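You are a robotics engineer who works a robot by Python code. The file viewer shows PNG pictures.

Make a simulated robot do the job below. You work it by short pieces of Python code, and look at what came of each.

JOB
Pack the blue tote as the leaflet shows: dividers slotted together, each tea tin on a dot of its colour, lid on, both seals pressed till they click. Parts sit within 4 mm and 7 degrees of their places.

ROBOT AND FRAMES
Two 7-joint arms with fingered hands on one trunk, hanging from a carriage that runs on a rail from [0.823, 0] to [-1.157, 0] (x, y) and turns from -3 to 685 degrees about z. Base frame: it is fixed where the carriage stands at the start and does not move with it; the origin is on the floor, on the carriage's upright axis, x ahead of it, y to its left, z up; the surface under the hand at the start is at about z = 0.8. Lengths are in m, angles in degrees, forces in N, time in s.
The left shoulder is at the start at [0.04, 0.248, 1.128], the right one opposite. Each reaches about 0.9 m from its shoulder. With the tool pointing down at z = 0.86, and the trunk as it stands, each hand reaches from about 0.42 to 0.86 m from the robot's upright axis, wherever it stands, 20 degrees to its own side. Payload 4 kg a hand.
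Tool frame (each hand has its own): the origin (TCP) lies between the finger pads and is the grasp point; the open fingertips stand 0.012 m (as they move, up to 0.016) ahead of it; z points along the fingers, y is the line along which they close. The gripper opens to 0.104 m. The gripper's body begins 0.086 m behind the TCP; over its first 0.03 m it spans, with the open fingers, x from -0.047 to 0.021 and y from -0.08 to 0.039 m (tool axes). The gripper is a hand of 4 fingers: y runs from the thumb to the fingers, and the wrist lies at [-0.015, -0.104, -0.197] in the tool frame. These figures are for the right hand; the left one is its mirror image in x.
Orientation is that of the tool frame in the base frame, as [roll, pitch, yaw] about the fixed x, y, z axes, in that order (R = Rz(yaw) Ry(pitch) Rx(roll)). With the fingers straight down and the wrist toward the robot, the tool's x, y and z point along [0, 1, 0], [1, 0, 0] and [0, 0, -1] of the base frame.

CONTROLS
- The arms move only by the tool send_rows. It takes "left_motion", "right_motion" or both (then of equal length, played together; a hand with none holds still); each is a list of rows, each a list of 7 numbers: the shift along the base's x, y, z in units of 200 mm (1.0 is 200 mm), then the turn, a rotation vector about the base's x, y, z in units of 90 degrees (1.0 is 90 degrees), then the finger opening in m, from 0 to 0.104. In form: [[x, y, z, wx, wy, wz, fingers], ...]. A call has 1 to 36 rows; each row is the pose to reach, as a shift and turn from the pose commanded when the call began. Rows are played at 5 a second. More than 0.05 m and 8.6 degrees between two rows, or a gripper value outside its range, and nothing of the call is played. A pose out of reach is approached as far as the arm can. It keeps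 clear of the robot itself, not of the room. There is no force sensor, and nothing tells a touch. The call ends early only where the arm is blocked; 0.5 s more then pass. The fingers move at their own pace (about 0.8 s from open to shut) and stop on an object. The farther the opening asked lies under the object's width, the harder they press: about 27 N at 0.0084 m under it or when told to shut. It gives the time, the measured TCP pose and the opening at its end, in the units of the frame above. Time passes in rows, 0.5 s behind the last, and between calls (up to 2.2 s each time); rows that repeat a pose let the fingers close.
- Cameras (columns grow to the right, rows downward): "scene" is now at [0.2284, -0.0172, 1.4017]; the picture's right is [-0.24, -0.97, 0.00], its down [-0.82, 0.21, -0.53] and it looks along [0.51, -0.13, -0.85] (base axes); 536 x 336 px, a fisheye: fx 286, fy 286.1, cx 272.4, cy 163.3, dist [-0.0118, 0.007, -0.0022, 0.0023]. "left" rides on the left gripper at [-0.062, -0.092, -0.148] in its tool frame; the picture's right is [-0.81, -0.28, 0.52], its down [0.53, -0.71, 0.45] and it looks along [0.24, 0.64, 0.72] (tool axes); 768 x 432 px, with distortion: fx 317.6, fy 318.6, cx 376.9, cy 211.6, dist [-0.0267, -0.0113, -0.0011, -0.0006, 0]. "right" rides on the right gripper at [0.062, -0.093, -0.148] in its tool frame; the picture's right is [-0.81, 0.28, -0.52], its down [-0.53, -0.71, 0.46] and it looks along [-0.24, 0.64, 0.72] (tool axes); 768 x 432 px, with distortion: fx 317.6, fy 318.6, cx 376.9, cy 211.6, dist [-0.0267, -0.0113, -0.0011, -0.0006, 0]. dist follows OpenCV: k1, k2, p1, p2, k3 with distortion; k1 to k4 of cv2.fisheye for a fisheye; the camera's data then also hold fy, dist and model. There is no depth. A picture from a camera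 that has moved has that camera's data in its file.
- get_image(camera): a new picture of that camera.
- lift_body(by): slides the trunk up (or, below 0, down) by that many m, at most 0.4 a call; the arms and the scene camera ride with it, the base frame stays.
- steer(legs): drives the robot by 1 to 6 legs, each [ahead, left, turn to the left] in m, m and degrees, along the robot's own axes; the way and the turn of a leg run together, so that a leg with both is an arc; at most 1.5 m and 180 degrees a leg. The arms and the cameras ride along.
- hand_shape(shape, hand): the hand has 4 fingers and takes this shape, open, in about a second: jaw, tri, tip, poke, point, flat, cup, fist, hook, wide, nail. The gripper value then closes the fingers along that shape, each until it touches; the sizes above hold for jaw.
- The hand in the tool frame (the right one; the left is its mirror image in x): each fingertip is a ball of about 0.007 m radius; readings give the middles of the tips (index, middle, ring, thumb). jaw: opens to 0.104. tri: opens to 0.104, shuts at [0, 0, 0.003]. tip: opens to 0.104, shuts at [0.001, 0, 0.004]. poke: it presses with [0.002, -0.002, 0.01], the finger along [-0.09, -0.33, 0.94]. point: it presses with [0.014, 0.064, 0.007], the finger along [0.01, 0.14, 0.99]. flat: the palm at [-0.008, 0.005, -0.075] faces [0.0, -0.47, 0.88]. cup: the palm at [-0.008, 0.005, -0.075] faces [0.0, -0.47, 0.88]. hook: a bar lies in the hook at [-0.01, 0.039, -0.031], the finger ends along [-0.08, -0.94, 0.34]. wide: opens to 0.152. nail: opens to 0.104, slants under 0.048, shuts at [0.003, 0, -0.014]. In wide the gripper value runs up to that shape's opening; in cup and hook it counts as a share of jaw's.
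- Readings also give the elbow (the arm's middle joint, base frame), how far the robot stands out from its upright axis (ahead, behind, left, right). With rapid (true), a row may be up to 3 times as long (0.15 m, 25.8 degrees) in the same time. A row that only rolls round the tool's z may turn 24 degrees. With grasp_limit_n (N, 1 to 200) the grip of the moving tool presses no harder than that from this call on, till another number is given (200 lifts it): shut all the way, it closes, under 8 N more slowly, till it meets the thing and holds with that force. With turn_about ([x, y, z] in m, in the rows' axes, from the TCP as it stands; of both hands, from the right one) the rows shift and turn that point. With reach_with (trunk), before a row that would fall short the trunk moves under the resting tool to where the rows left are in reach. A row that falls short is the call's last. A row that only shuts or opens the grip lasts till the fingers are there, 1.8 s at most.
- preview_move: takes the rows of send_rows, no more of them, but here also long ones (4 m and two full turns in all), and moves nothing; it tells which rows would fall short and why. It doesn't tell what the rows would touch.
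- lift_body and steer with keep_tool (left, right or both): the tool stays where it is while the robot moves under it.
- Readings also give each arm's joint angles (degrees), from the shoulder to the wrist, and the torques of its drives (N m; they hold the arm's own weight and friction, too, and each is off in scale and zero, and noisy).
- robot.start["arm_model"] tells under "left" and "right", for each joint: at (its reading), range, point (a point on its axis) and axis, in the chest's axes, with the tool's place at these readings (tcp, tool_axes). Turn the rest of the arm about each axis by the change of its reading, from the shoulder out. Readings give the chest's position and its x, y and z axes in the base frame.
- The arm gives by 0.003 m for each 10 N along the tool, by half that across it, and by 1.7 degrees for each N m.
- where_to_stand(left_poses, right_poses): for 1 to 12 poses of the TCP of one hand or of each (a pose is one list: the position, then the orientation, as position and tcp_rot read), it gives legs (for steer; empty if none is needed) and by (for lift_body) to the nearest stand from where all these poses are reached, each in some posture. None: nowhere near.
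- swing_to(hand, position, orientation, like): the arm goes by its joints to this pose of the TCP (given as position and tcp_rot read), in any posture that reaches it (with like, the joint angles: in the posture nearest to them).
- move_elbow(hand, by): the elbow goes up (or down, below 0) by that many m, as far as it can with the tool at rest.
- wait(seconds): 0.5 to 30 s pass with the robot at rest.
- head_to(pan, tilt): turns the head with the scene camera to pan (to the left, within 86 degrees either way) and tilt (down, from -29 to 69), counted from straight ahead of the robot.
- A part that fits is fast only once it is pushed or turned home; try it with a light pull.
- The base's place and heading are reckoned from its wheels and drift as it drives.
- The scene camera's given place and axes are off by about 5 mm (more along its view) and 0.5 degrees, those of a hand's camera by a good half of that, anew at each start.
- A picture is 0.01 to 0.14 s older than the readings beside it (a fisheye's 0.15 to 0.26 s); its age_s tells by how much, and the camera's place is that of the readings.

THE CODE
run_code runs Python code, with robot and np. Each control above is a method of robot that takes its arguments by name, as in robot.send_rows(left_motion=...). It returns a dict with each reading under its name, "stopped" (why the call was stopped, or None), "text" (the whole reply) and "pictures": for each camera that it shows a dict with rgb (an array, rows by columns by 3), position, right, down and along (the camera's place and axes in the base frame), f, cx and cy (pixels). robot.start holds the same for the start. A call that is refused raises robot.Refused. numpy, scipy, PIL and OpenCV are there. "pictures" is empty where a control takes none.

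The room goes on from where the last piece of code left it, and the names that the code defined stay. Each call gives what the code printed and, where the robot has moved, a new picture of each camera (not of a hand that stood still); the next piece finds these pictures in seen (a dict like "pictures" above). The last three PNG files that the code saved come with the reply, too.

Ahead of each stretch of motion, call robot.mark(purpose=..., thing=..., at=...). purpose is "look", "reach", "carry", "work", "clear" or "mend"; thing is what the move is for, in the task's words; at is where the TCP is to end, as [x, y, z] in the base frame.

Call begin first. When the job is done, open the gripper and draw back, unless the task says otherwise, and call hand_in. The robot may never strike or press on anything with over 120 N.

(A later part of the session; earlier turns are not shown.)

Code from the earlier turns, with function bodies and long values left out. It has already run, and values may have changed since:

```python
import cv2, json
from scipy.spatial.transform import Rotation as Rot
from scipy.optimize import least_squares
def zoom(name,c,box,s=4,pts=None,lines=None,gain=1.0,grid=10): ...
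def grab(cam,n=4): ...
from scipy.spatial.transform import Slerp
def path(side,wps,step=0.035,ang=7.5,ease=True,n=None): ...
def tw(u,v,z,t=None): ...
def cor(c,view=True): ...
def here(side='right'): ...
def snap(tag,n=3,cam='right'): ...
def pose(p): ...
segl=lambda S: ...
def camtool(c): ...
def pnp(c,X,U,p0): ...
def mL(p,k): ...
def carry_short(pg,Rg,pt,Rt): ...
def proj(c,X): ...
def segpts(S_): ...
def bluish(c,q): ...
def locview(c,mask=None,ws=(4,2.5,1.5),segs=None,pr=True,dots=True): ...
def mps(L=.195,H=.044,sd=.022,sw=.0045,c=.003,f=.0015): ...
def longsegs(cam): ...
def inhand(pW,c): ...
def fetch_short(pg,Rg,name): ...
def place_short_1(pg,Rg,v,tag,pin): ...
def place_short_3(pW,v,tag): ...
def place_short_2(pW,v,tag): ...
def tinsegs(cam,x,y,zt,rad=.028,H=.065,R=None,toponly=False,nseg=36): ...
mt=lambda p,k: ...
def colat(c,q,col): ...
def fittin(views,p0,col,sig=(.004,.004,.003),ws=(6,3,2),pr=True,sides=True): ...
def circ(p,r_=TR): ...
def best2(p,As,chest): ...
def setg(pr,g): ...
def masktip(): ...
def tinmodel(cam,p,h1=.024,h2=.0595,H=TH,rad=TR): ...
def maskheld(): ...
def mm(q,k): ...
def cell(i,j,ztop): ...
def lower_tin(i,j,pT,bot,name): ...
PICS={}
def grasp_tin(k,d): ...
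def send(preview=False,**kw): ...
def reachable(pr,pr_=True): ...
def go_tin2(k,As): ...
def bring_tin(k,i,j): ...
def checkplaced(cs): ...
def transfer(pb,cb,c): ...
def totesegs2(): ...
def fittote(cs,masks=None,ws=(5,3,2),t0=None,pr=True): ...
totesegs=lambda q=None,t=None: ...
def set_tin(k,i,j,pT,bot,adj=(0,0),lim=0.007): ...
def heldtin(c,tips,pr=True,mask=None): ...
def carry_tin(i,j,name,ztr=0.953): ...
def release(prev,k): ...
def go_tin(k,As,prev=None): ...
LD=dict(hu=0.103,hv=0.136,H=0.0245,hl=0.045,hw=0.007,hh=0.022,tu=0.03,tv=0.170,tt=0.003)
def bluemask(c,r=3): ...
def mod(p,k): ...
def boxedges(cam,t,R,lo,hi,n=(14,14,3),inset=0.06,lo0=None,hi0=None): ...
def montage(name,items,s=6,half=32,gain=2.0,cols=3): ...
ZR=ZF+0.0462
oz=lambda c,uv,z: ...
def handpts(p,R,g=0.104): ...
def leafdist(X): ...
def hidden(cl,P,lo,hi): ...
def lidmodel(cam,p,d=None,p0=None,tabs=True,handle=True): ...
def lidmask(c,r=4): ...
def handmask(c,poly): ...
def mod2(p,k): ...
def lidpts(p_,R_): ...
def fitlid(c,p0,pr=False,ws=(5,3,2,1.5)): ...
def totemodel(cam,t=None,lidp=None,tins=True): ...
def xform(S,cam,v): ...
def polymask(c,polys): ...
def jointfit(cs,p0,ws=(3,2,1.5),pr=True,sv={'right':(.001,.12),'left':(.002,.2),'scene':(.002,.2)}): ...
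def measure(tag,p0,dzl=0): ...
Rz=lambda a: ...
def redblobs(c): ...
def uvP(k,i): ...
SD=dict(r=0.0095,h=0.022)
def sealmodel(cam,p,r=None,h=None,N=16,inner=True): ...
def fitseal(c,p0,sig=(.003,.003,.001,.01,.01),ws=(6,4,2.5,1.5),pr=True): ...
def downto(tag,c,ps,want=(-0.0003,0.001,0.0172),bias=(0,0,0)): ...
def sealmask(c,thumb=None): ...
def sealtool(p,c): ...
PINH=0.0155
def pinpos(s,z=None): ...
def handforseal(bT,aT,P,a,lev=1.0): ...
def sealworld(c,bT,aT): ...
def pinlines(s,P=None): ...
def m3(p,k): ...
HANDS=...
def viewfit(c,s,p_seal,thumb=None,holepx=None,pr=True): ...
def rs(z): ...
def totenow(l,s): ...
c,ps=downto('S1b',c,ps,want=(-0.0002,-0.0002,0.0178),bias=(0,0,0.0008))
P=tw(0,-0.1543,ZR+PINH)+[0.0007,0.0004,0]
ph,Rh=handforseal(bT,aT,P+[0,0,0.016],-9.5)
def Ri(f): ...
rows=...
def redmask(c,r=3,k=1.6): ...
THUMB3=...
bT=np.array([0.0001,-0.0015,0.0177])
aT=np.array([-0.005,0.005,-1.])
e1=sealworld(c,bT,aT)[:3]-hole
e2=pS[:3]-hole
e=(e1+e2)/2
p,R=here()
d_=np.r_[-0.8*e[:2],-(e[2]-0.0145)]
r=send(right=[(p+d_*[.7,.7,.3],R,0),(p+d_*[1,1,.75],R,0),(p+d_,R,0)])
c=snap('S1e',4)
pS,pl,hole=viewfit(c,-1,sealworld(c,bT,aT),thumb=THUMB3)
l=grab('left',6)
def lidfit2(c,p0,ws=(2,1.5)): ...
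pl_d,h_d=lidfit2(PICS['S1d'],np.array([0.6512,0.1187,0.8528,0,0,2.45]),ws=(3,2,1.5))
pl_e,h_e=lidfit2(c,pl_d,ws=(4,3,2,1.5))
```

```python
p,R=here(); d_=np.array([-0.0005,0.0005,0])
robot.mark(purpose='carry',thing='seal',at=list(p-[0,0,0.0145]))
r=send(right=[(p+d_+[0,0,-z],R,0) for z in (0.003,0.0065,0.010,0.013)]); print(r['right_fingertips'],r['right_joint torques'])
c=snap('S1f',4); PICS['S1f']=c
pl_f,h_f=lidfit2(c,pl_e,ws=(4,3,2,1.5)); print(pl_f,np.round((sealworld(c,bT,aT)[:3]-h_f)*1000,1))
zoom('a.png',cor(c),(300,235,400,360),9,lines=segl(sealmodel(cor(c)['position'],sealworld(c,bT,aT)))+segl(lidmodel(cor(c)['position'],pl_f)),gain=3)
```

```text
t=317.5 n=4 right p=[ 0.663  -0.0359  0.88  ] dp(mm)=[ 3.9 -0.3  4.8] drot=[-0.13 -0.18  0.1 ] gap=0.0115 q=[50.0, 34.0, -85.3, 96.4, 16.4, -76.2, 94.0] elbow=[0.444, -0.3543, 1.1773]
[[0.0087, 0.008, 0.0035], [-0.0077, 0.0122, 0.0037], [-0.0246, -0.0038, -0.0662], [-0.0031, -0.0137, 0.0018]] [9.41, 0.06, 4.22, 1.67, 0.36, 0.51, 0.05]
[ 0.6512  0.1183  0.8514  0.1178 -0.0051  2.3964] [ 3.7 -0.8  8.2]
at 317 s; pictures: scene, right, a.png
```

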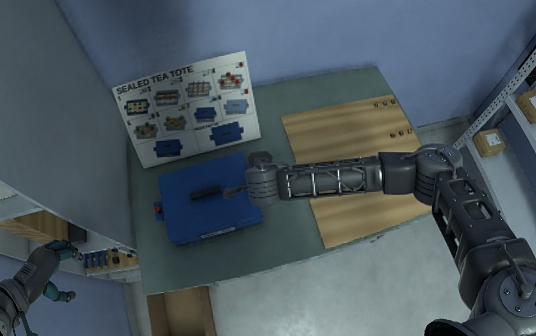

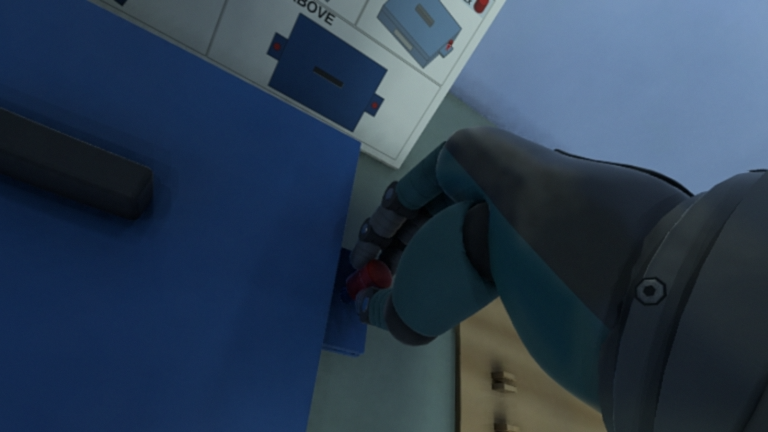

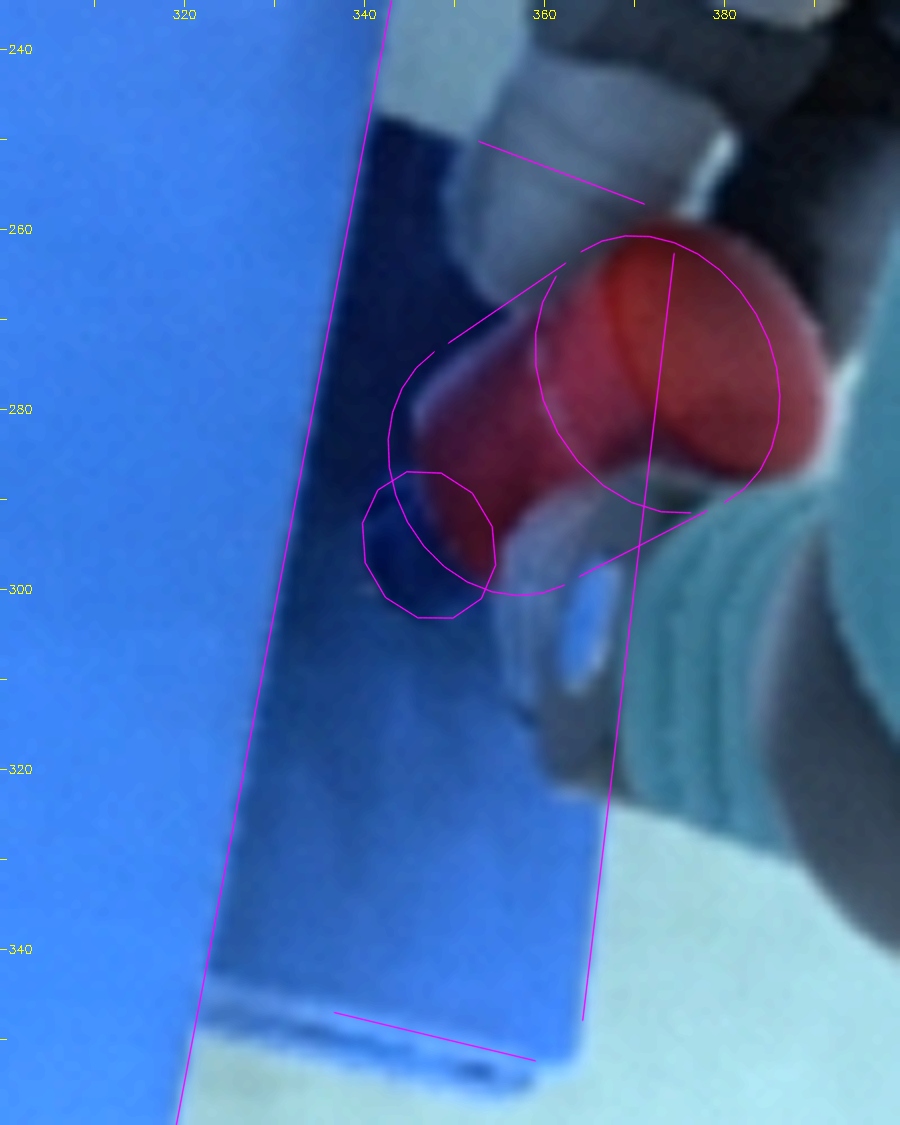

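```python
zoom('b.png',cor(c),(330,245,405,320),14,gain=3.2)
l=grab('left',6); l['tag']='S1fl'; PICS['S1fl']=l
zoom('c.png',cor(l),(510,30,580,90),14,gain=1.5)
def chroma(c):
    d=dict(c); im=np.asarray(c['rgb']).astype(np.float32); g=np.clip((im[...,0]-im[...,1])*4+60,0,255); d['rgb']=np.repeat(g[...,None],3,2); return d
def fitseal2(c,p0,thumb,sig=(.002,.002,.0015,10,10),ws=(5,4,3,2,1.5),pr=True):
    d=chroma(c); d['mask']=handmask(c,np.round(thumb)); d.pop('gray',None); d.pop('g',None)
    return efitq([(cor(c),d)],lambda q,k:sealmodel(cor(c)['position'],q,inner=False),p0,sig,ws=ws,thr=3,pr=pr)
THUMB4=[(351,330),(351,299),(356,291),(362,286),(371,283),(379,286),(392,285),(392,250),(440,200),(440,360)]
q0=sealworld(c,bT,aT); q0[3:]=[8,14]
pJ=fitseal2(c,q0,THUMB4); print('seal-hole',np.round((pJ[:3]-h_f)*1000,1),'in tool',sealtool(pJ,c))
zoom('a.png',cor(c),(330,245,405,320),14,gain=3.2,lines=segl(sealmodel(cor(c)['position'],pJ))+pinlines(-1,h_f+[0,0,PINH-0.003]))
```

```text
fit n [30] of [46] med res px 0.14 
 p [ 0.6589 -0.0378  0.8652  7.1852 14.722 ] 
 sd [0.0005 0.0004 0.0008 2.1198 2.9393]
seal-hole [ 1.3 -1.8 10.3] in tool (array([-0.0013, -0.0037,  0.0156]), array([-0.0829,  0.2709, -0.959 ]))
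at 317 s; pictures: b.png, c.png, a.png
```

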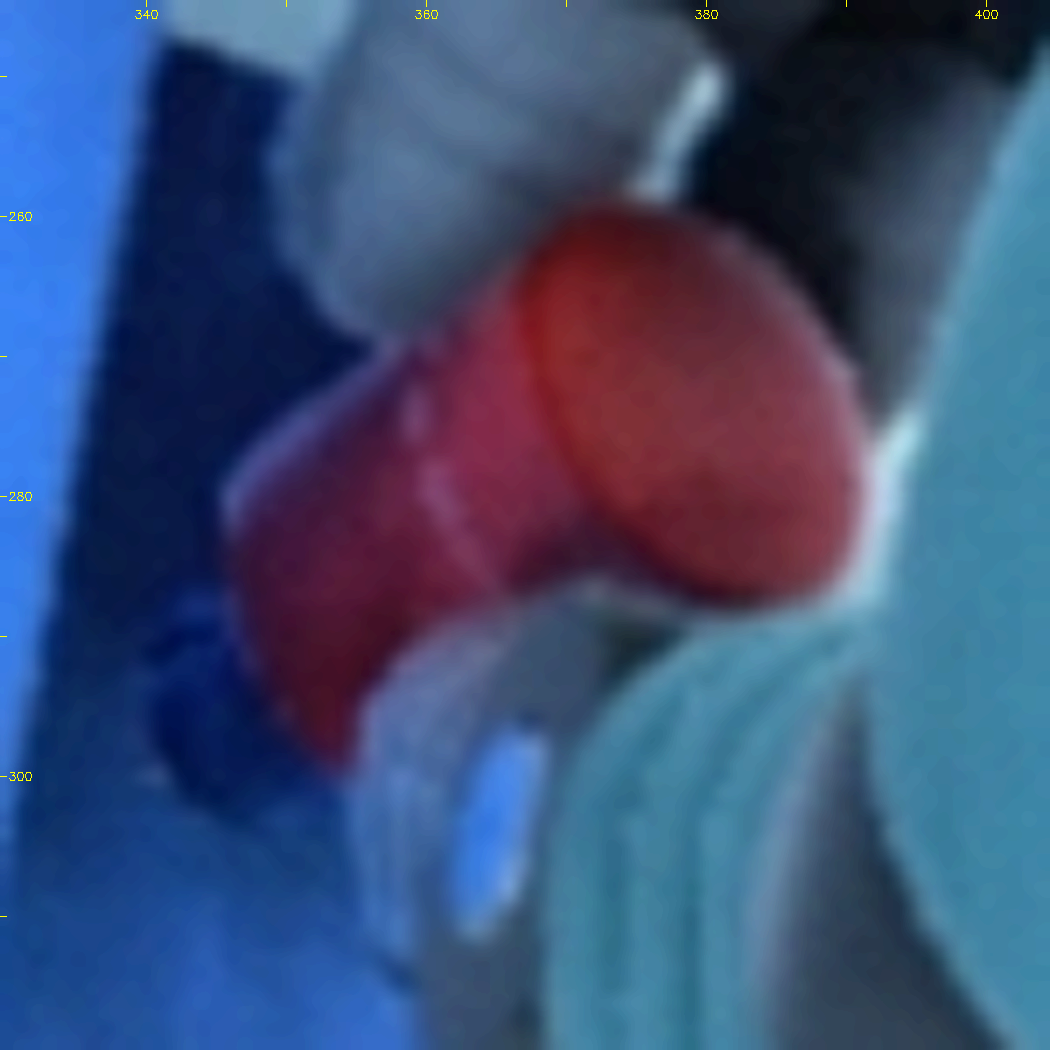

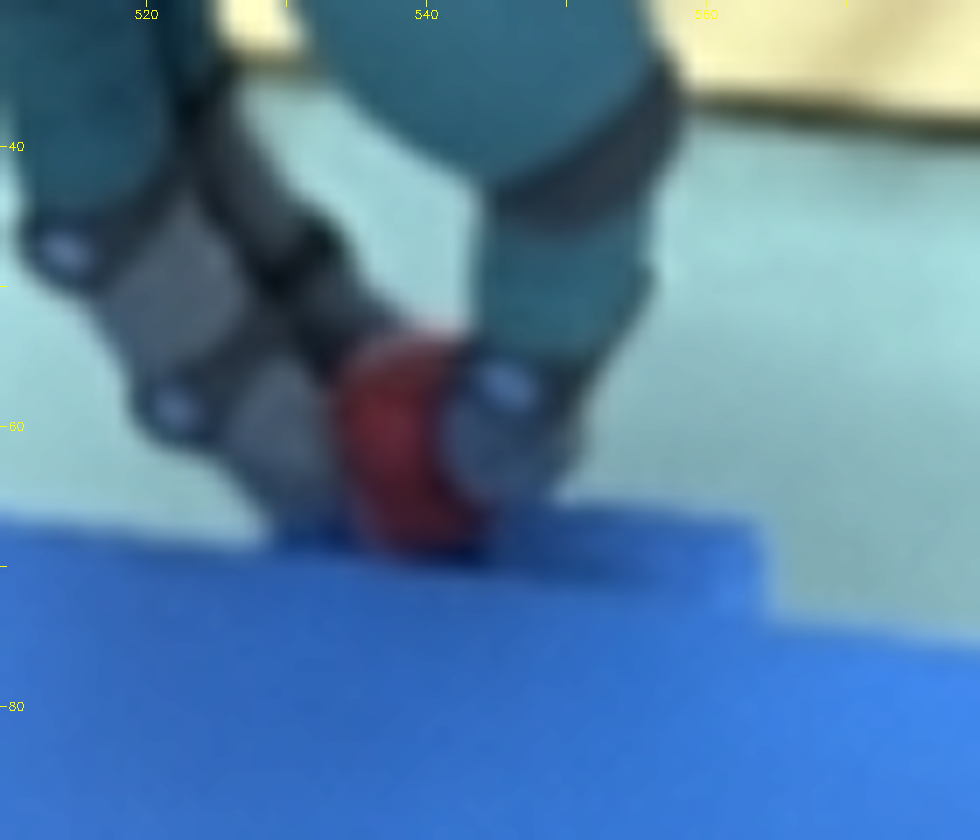

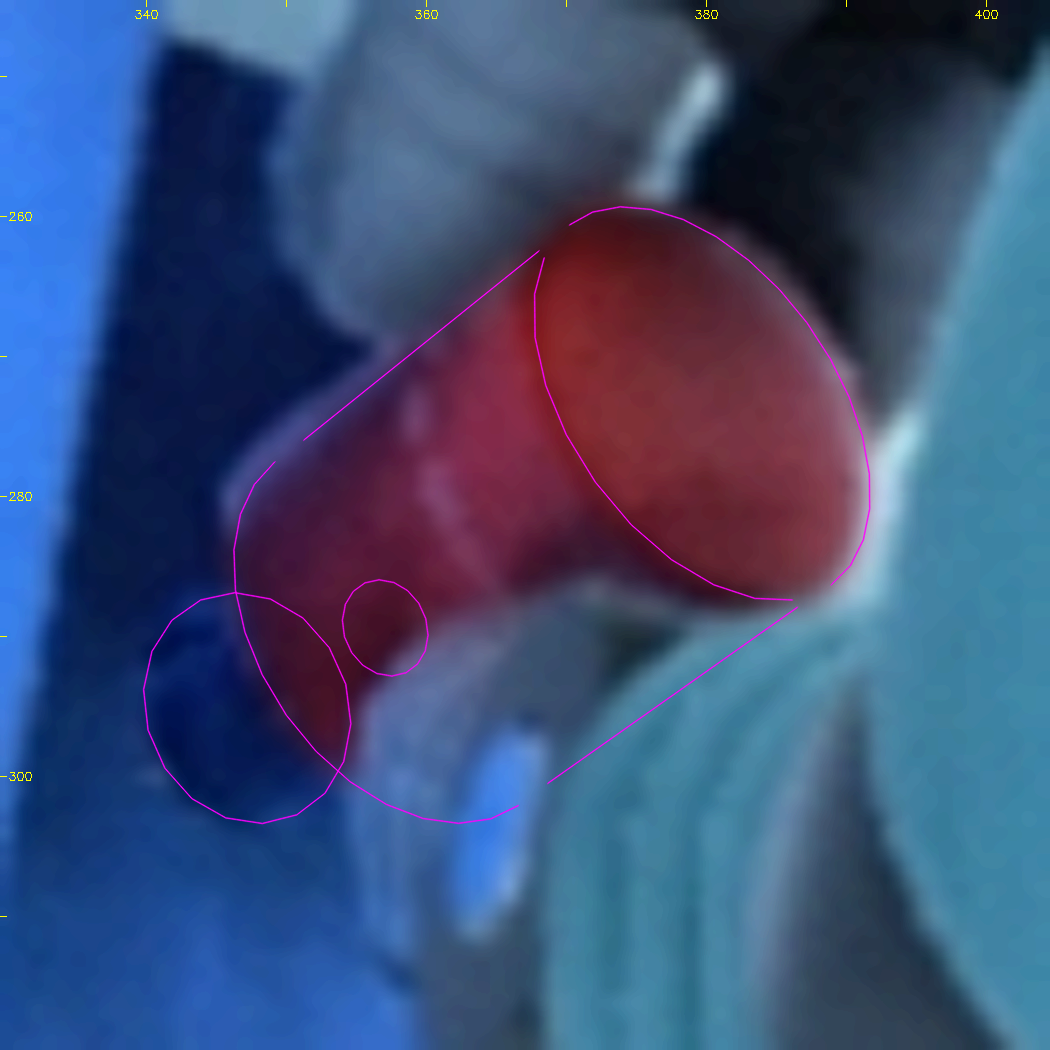

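```python
p,R=here()
robot.mark(purpose='mend',thing='seal',at=list(p+[-0.001,0.001,0.014]))
r=send(right=[(p+[-0.0003,0.0003,0.004],R,0),(p+[-0.001,0.001,0.009],R,0),(p+[-0.001,0.001,0.014],R,0)]); print(r['right_fingertips'])
c=snap('S1g',5); PICS['S1g']=c
zoom('b.png',cor(c),(325,245,405,320),13,gain=3.2)
l=grab('left',8); l['tag']='S1gl'; PICS['S1gl']=l
zoom('c.png',cor(l),(510,30,580,90),14,gain=1.5)
```

```text
t=318.5 n=3 right p=[ 0.6573 -0.0343  0.8888] dp(mm)=[-0.8  0.3 -0.4] drot=[-0.28  0.15 -0.  ] gap=0.0106 q=[50.3, 34.2, -84.8, 97.8, 17.0, -77.4, 93.7] elbow=[0.4459, -0.3552, 1.1794]
[[0.0089, 0.0082, 0.0043], [-0.0094, 0.0068, 0.0034], [-0.0246, -0.0038, -0.0662], [0.0023, -0.0153, 0.0031]]
at 319 s; pictures: scene, right, b.png, c.png
```

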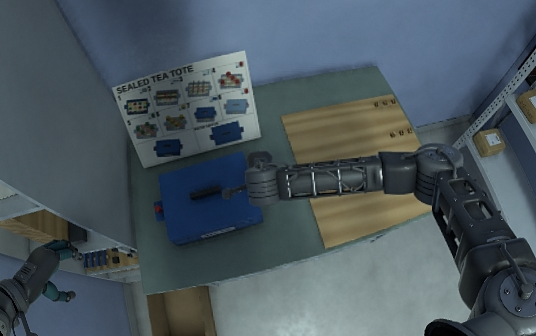

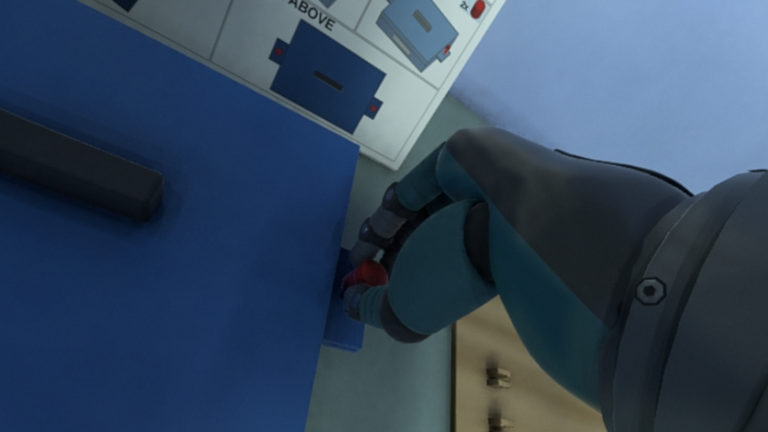

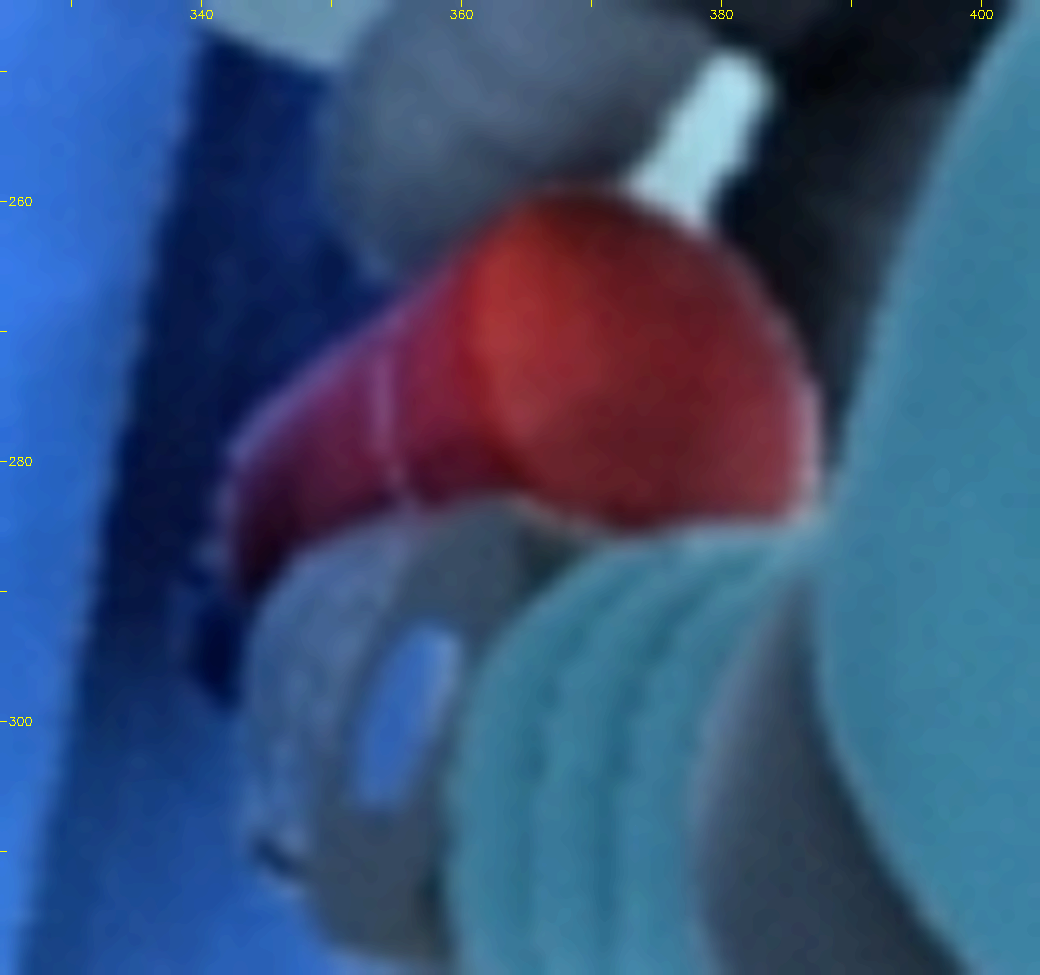

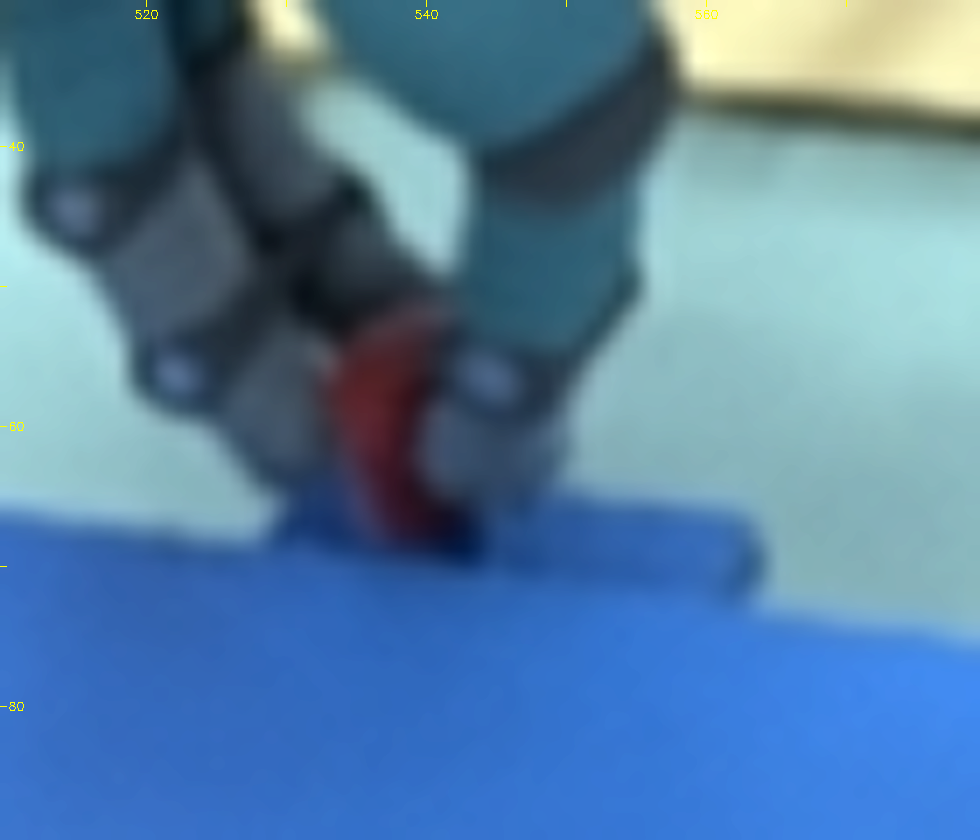

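```python
def sealcurves(cam,p,hs=0.0135,r=None):
    r=SD['r'] if r is None else r; h=SD['h']; R=Rot.from_euler('xy',p[3:5],degrees=True).as_matrix(); t=np.array(p[:3]); cl=R.T@(cam-t)
    a0=np.arctan2(cl[1],cl[0]); da=np.arccos(r/np.hypot(cl[0],cl[1]))
    ring=lambda z,a1,a2:t+np.c_[r*np.cos(np.linspace(a1,a2,90)),r*np.sin(np.linspace(a1,a2,90)),np.full(90,z)]@R.T
    side=lambda s:t+np.c_[np.full(40,r*np.cos(a0+s*da)),np.full(40,r*np.sin(a0+s*da)),np.linspace(-.003,h+.003,40)]@R.T
    return dict(top=[ring(h,a0,a0+2*np.pi)],base=[ring(0,a0-da-.3,a0+da+.3)],seam=[ring(hs,a0-da-.3,a0+da+.3)],side=[side(1),side(-1)])
def cdist(Q,U):
    A_=Q[:-1];D_=Q[1:]-Q[:-1]; out=[]
    for u in np.array(U,float):
        t=np.clip(((u-A_)*D_).sum(1)/(D_**2).sum(1),0,1); E_=u-(A_+t[:,None]*D_); k=np.argmin((E_**2).sum(1)); out.append(np.sign(D_[k,0]*E_[k,1]-D_[k,1]*E_[k,0])*np.hypot(*E_[k]))
    return np.array(out)
def ptfit(c,pts,p0,sig,hs=0.0135,r=None):
    cc=cor(c); p0=np.array(p0,float); sig=np.array(sig)
    def f(z):
        p=p0+z*sig; C=sealcurves(cc['position'],p,hs if len(p)<6 else p[5],r if len(p)<7 else p[6]); rr=[z]
        for k,U in pts.items():
            ds=np.array([cdist(proj(cc,Q),U) for Q in C[k]]); rr.append(ds[np.argmin(np.abs(ds),0),np.arange(len(U))]/0.35)
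        return np.concatenate(rr)
    s=least_squares(f,np.zeros(len(p0))); p=p0+s.x*sig; print('rms px',round(np.sqrt(np.mean(s.fun[len(p0):]**2))*.35,2),'sd',np.round(np.sqrt(np.diag(np.linalg.inv(s.jac.T@s.jac)))*sig*np.r_[1e3,1e3,1e3,1,1,1e3,1e3][:len(p0)],2))
    return p
# seam height and true radius from the clear view before the grip
cb=PICS['S1b']; zoom('a.png',cor(cb),(335,250,400,310),16,gain=2.2)
zoom('b.png',cor(PICS['S0e']),(325,245,405,320),13,gain=3.0)
zoom('c.png',cor(PICS['S1e']),(325,245,405,320),13,gain=3.2)
```

```text
at 319 s; pictures: a.png, b.png, c.png
```

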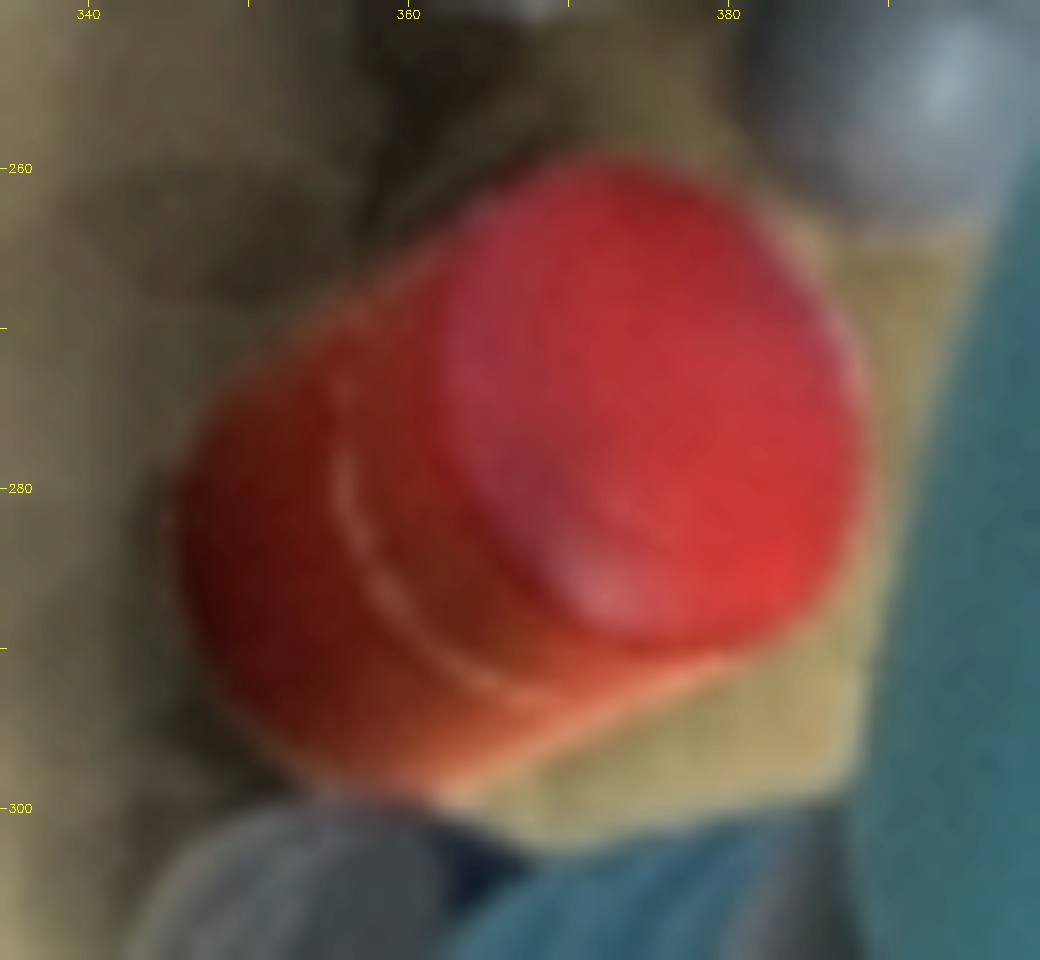

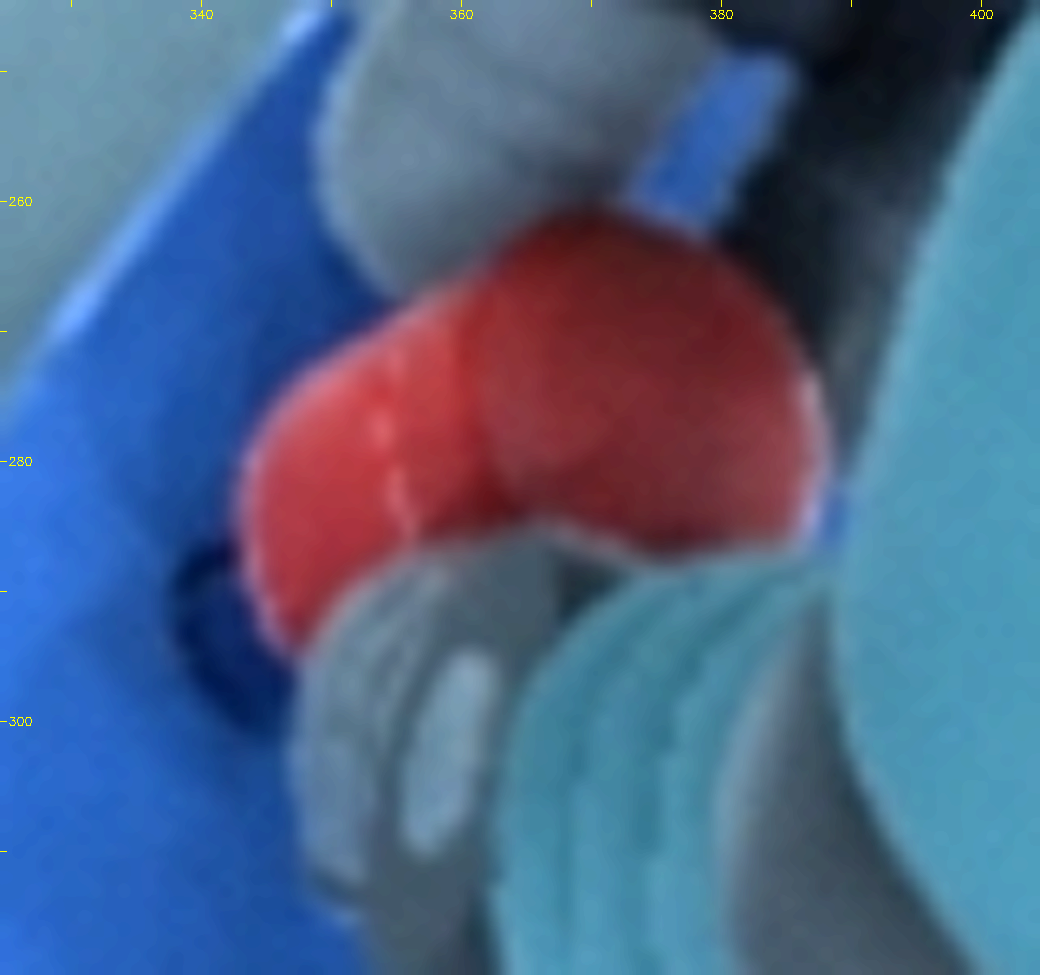

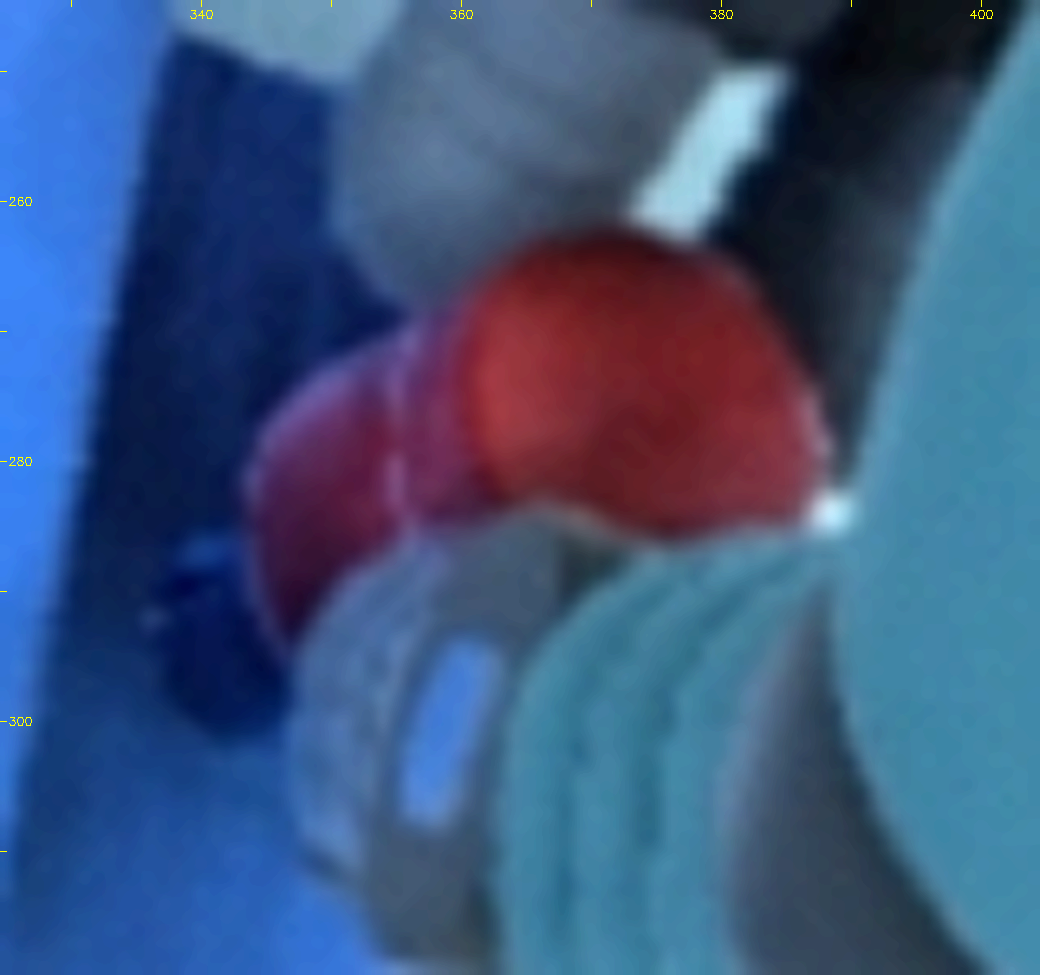

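```python
def zp(box,s,L): return [((x+.5)/s+box[0]-.5,(y+.5)/s+box[1]-.5) for x,y in L]
Z=lambda L:zp((325,245),13,L); Zb=lambda L:zp((335,250),16,L); Zf=lambda L:zp((330,245),14,L)
pts_b=dict(top=Zb([(530,175),(600,152),(690,172),(780,235),(845,330),(868,440),(845,560),(780,635),(690,658),(590,635),(510,565),(455,470),(436,370),(452,260)]),
 base=Zb([(190,440),(174,520),(185,610),(225,700),(290,772),(370,808)]),seam=Zb([(342,380),(346,480),(385,595),(450,665),(520,695)]),side=Zb([(270,355),(350,295),(420,245),(520,770),(620,718),(700,680)]))
q=ptfit(cb,pts_b,np.r_[ps[:3],0,0,0.0135,0.00865],[.002,.002,.0004,.3,.3,.002,.0005]); print(q, q[:3]-ps[:3]); HS,RS=q[5],q[6]
pts={'S0e':dict(top=Z([(530,222),(590,204),(660,217),(730,255),(790,325),(826,410),(831,470),(812,535),(472,330),(472,400),(495,475)]),base=Z([(262,420),(238,490),(238,555),(262,625)]),seam=Z([(395,360),(384,425),(395,490),(410,535)]),side=Z([(310,372),(380,325),(440,287)])),
'S1e':dict(top=Z([(530,238),(600,222),(660,230),(730,257),(790,335),(826,420),(833,470),(463,340),(463,400),(490,480)]),base=Z([(262,430),(243,490),(245,560),(272,635)]),seam=Z([(400,375),(393,430),(398,490),(410,530)]),side=Z([(320,368),(380,333)])),
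'S1f':dict(top=Zf([(560,222),(620,200),(700,222),(780,280),(840,365),(868,460),(855,550),(790,605),(700,592),(620,530),(550,420),(520,310)]),base=Zf([(222,500),(225,560),(255,660),(305,745)]),seam=Zf([(415,395),(430,480),(455,535),(490,580)]),side=Zf([(260,435),(330,380),(450,310),(500,268)])),
'S1g':dict(top=Z([(500,212),(565,184),(635,193),(720,243),(780,320),(814,400),(821,460),(803,515),(466,290),(468,360),(500,440),(550,495)]),base=Z([(226,465),(216,515),(224,570)]),seam=Z([(386,345),(382,410),(392,470),(410,512)]),side=Z([(255,420),(310,375),(370,332),(440,275)]))}
FIT={}
pl_g,h_g=lidfit2(PICS['S1g'],pl_e,ws=(4,3,2,1.5))
holes={'S0e':np.array([0.6421,0.2721,0.8555]),'S1e':h_e,'S1f':h_f,'S1g':h_g}
for k in pts:
    cc_=PICS[k]; q0=sealworld(cc_,np.array([-0.0003,-0.001,0.0175]),np.array([0,0,-1.]))
    q=ptfit(cc_,pts[k],q0,[.0015,.0015,.0015,10,10],hs=HS,r=RS); FIT[k]=q; b,a=sealtool(q,cc_); g=b+a*0.0135
    print(k,'in tool',np.round(b*1000,1),'grip pt',np.round(g*1000,1),'tilt tool',np.round(np.degrees(a[:2]),1),'world tilt',np.round(q[3:],1),'seal-hole',np.round((q[:3]-holes[k])*1000,1))
print(pl_g,h_g,h_e,h_f)
cc_=PICS['S1g']; C=sealcurves(cor(cc_)['position'],FIT['S1g'],HS,RS)
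zoom('a.png',cor(cc_),(325,245,405,320),13,gain=3.2,lines=[Q[::6] for v in C.values() for Q in v]+pinlines(-1,h_g+[0,0,PINH-0.003]))
```

```text
rms px 0.21 sd [0.14 0.26 0.39 0.25 0.24 0.21 0.05]
[ 0.6693 -0.608   0.8078  0.063   0.2007  0.0129  0.0089] [-0.0004 -0.0001  0.    ]
rms px 0.19 sd [0.46 0.17 0.64 0.5  0.72]
S0e in tool [ 0.5 -2.7 15.8] grip pt [ 0.  -2.2  2.3] tilt tool [-2.1  2.2] world tilt [0.2 2.8] seal-hole [-0.9  0.6 17.1]
rms px 0.36 sd [0.41 0.32 0.72 0.44 0.76]
S1e in tool [-0.2 -1.9 16.8] grip pt [-0.6 -1.9  3.3] tilt tool [-2.  -0.1] world tilt [ 1.9 -0.3] seal-hole [ 0.5 -0.7 15.6]
rms px 0.26 sd [0.37 0.3  0.62 0.46 0.54]
S1f in tool [-1.  -2.4 16.6] grip pt [-2.4  0.6  3.5] tilt tool [-6.1 13. ] world tilt [ 8.1 11.9] seal-hole [ 2.6 -1.7  9.3]
rms px 0.25 sd [0.43 0.32 0.67 0.42 0.67]
S1g in tool [ 1.  -4.2 15.6] grip pt [ 0.6 -1.9  2.3] tilt tool [-1.5 10. ] world tilt [3.1 9.8] seal-hole [-3.1  2.7 17.9]
[ 0.6521  0.1179  0.8525  0.149  -0.1012  2.3683] [ 0.6585 -0.0363  0.8559] [ 0.6577 -0.0359  0.8564] [ 0.6576 -0.036   0.8549]
at 319 s; pictures: a.png
```

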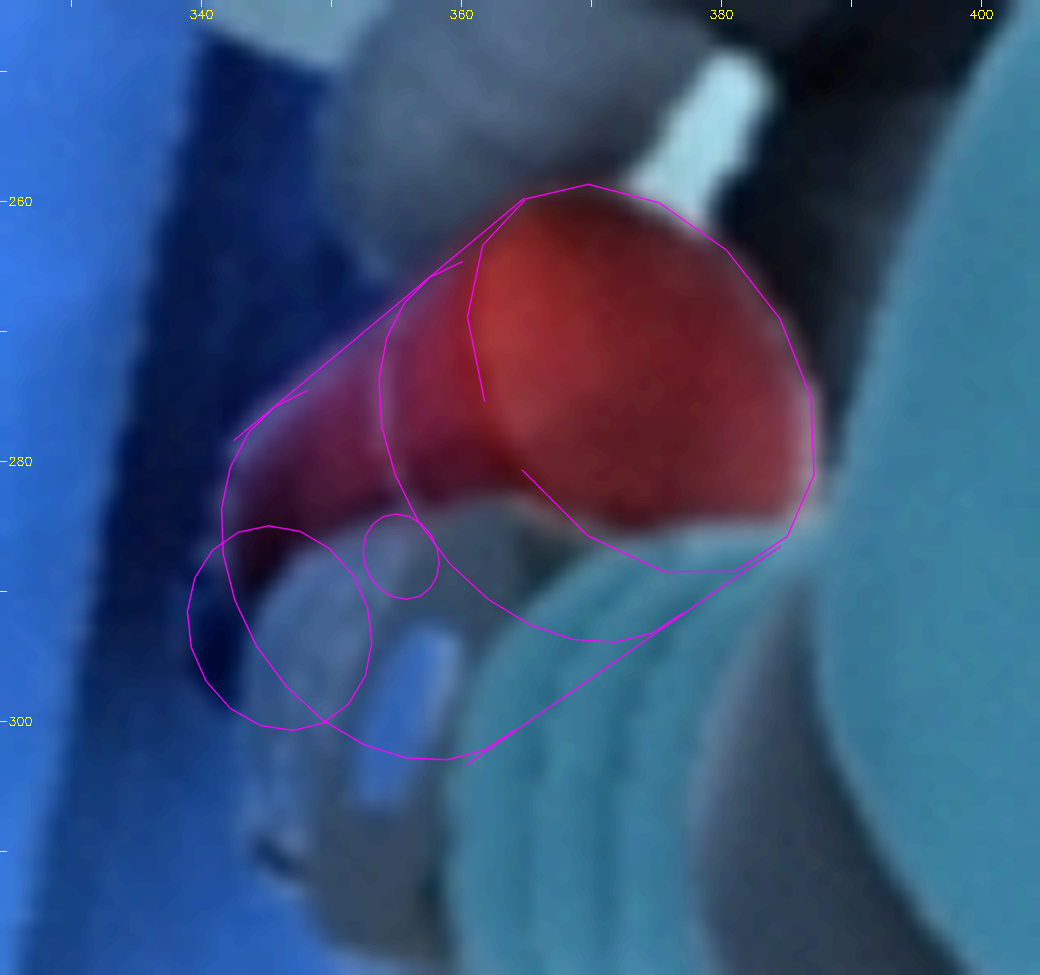

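```python
c=PICS['S1g']; q=FIT['S1g']; bT,aT=sealtool(q,c)
ax=Rot.from_euler('xy',q[3:5],degrees=True).apply([0,0,1]); M=Rot.from_rotvec(np.cross(ax,[0,0,1])*0.9).as_matrix()
AIM=np.array([-0.0007,0.0003,0]); tgtb=h_g+AIM+[0,0,0.0155]
p,R=here(); pn=tgtb+M@(p-q[:3]); Rn=M@R; print(np.round((pn-p)*1000,1),np.degrees(Rot.from_matrix(M).as_rotvec()))
rows=path('right',[(pn,Rn,0)],n=4); assert reachable(rows+[(pn-[0,0,0.025],Rn,0)])
robot.mark(purpose='mend',thing='seal',at=list(pn))
r=send(right=rows); print(r['right_fingertips'])
c=snap('S1h',5); PICS['S1h']=c
pl_h,h_h=lidfit2(c,pl_g,ws=(4,3,2,1.5)); sw=sealworld(c,bT,aT); print(pl_h,h_h,'seal-hole',np.round((sw[:3]-h_h)*1000,1),'tilt',sw[3:])
C=sealcurves(cor(c)['position'],sw,HS,RS)
zoom('a.png',cor(c),(325,245,405,320),13,gain=3.2,lines=[Q[::6] for v in C.values() for Q in v]+pinlines(-1,h_h+[0,0,PINH-0.003]))
zoom('b.png',cor(c),(325,245,405,320),13,gain=3.4)
l=grab('left',8); l['tag']='S1hl'; PICS['S1hl']=l
zoom('c.png',cor(l),(510,30,580,90),14,gain=1.5)
```

```text
[-0.  -1.6 -2.1] [-2.7442 -8.733   0.    ]
t=319.7 n=4 right p=[ 0.6585 -0.0347  0.8862] dp(mm)=[ 0.4  1.5 -0.9] drot=[-0.11  0.19  0.1 ] gap=0.0107 q=[49.5, 33.2, -89.0, 98.8, 5.8, -80.6, 99.5] elbow=[0.4453, -0.3474, 1.1743]
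[[0.0089, 0.0082, 0.0043], [-0.0094, 0.0068, 0.0034], [-0.0246, -0.0038, -0.0662], [0.001, -0.0164, 0.0034]]
[ 0.6515  0.1193  0.8509  0.163  -0.2344  2.528 ] [ 0.6583 -0.035   0.8542] seal-hole [-2.4  1.6 16.1] tilt [0.3391 1.1989]
at 320 s; pictures: scene, right, a.png, b.png, c.png
```

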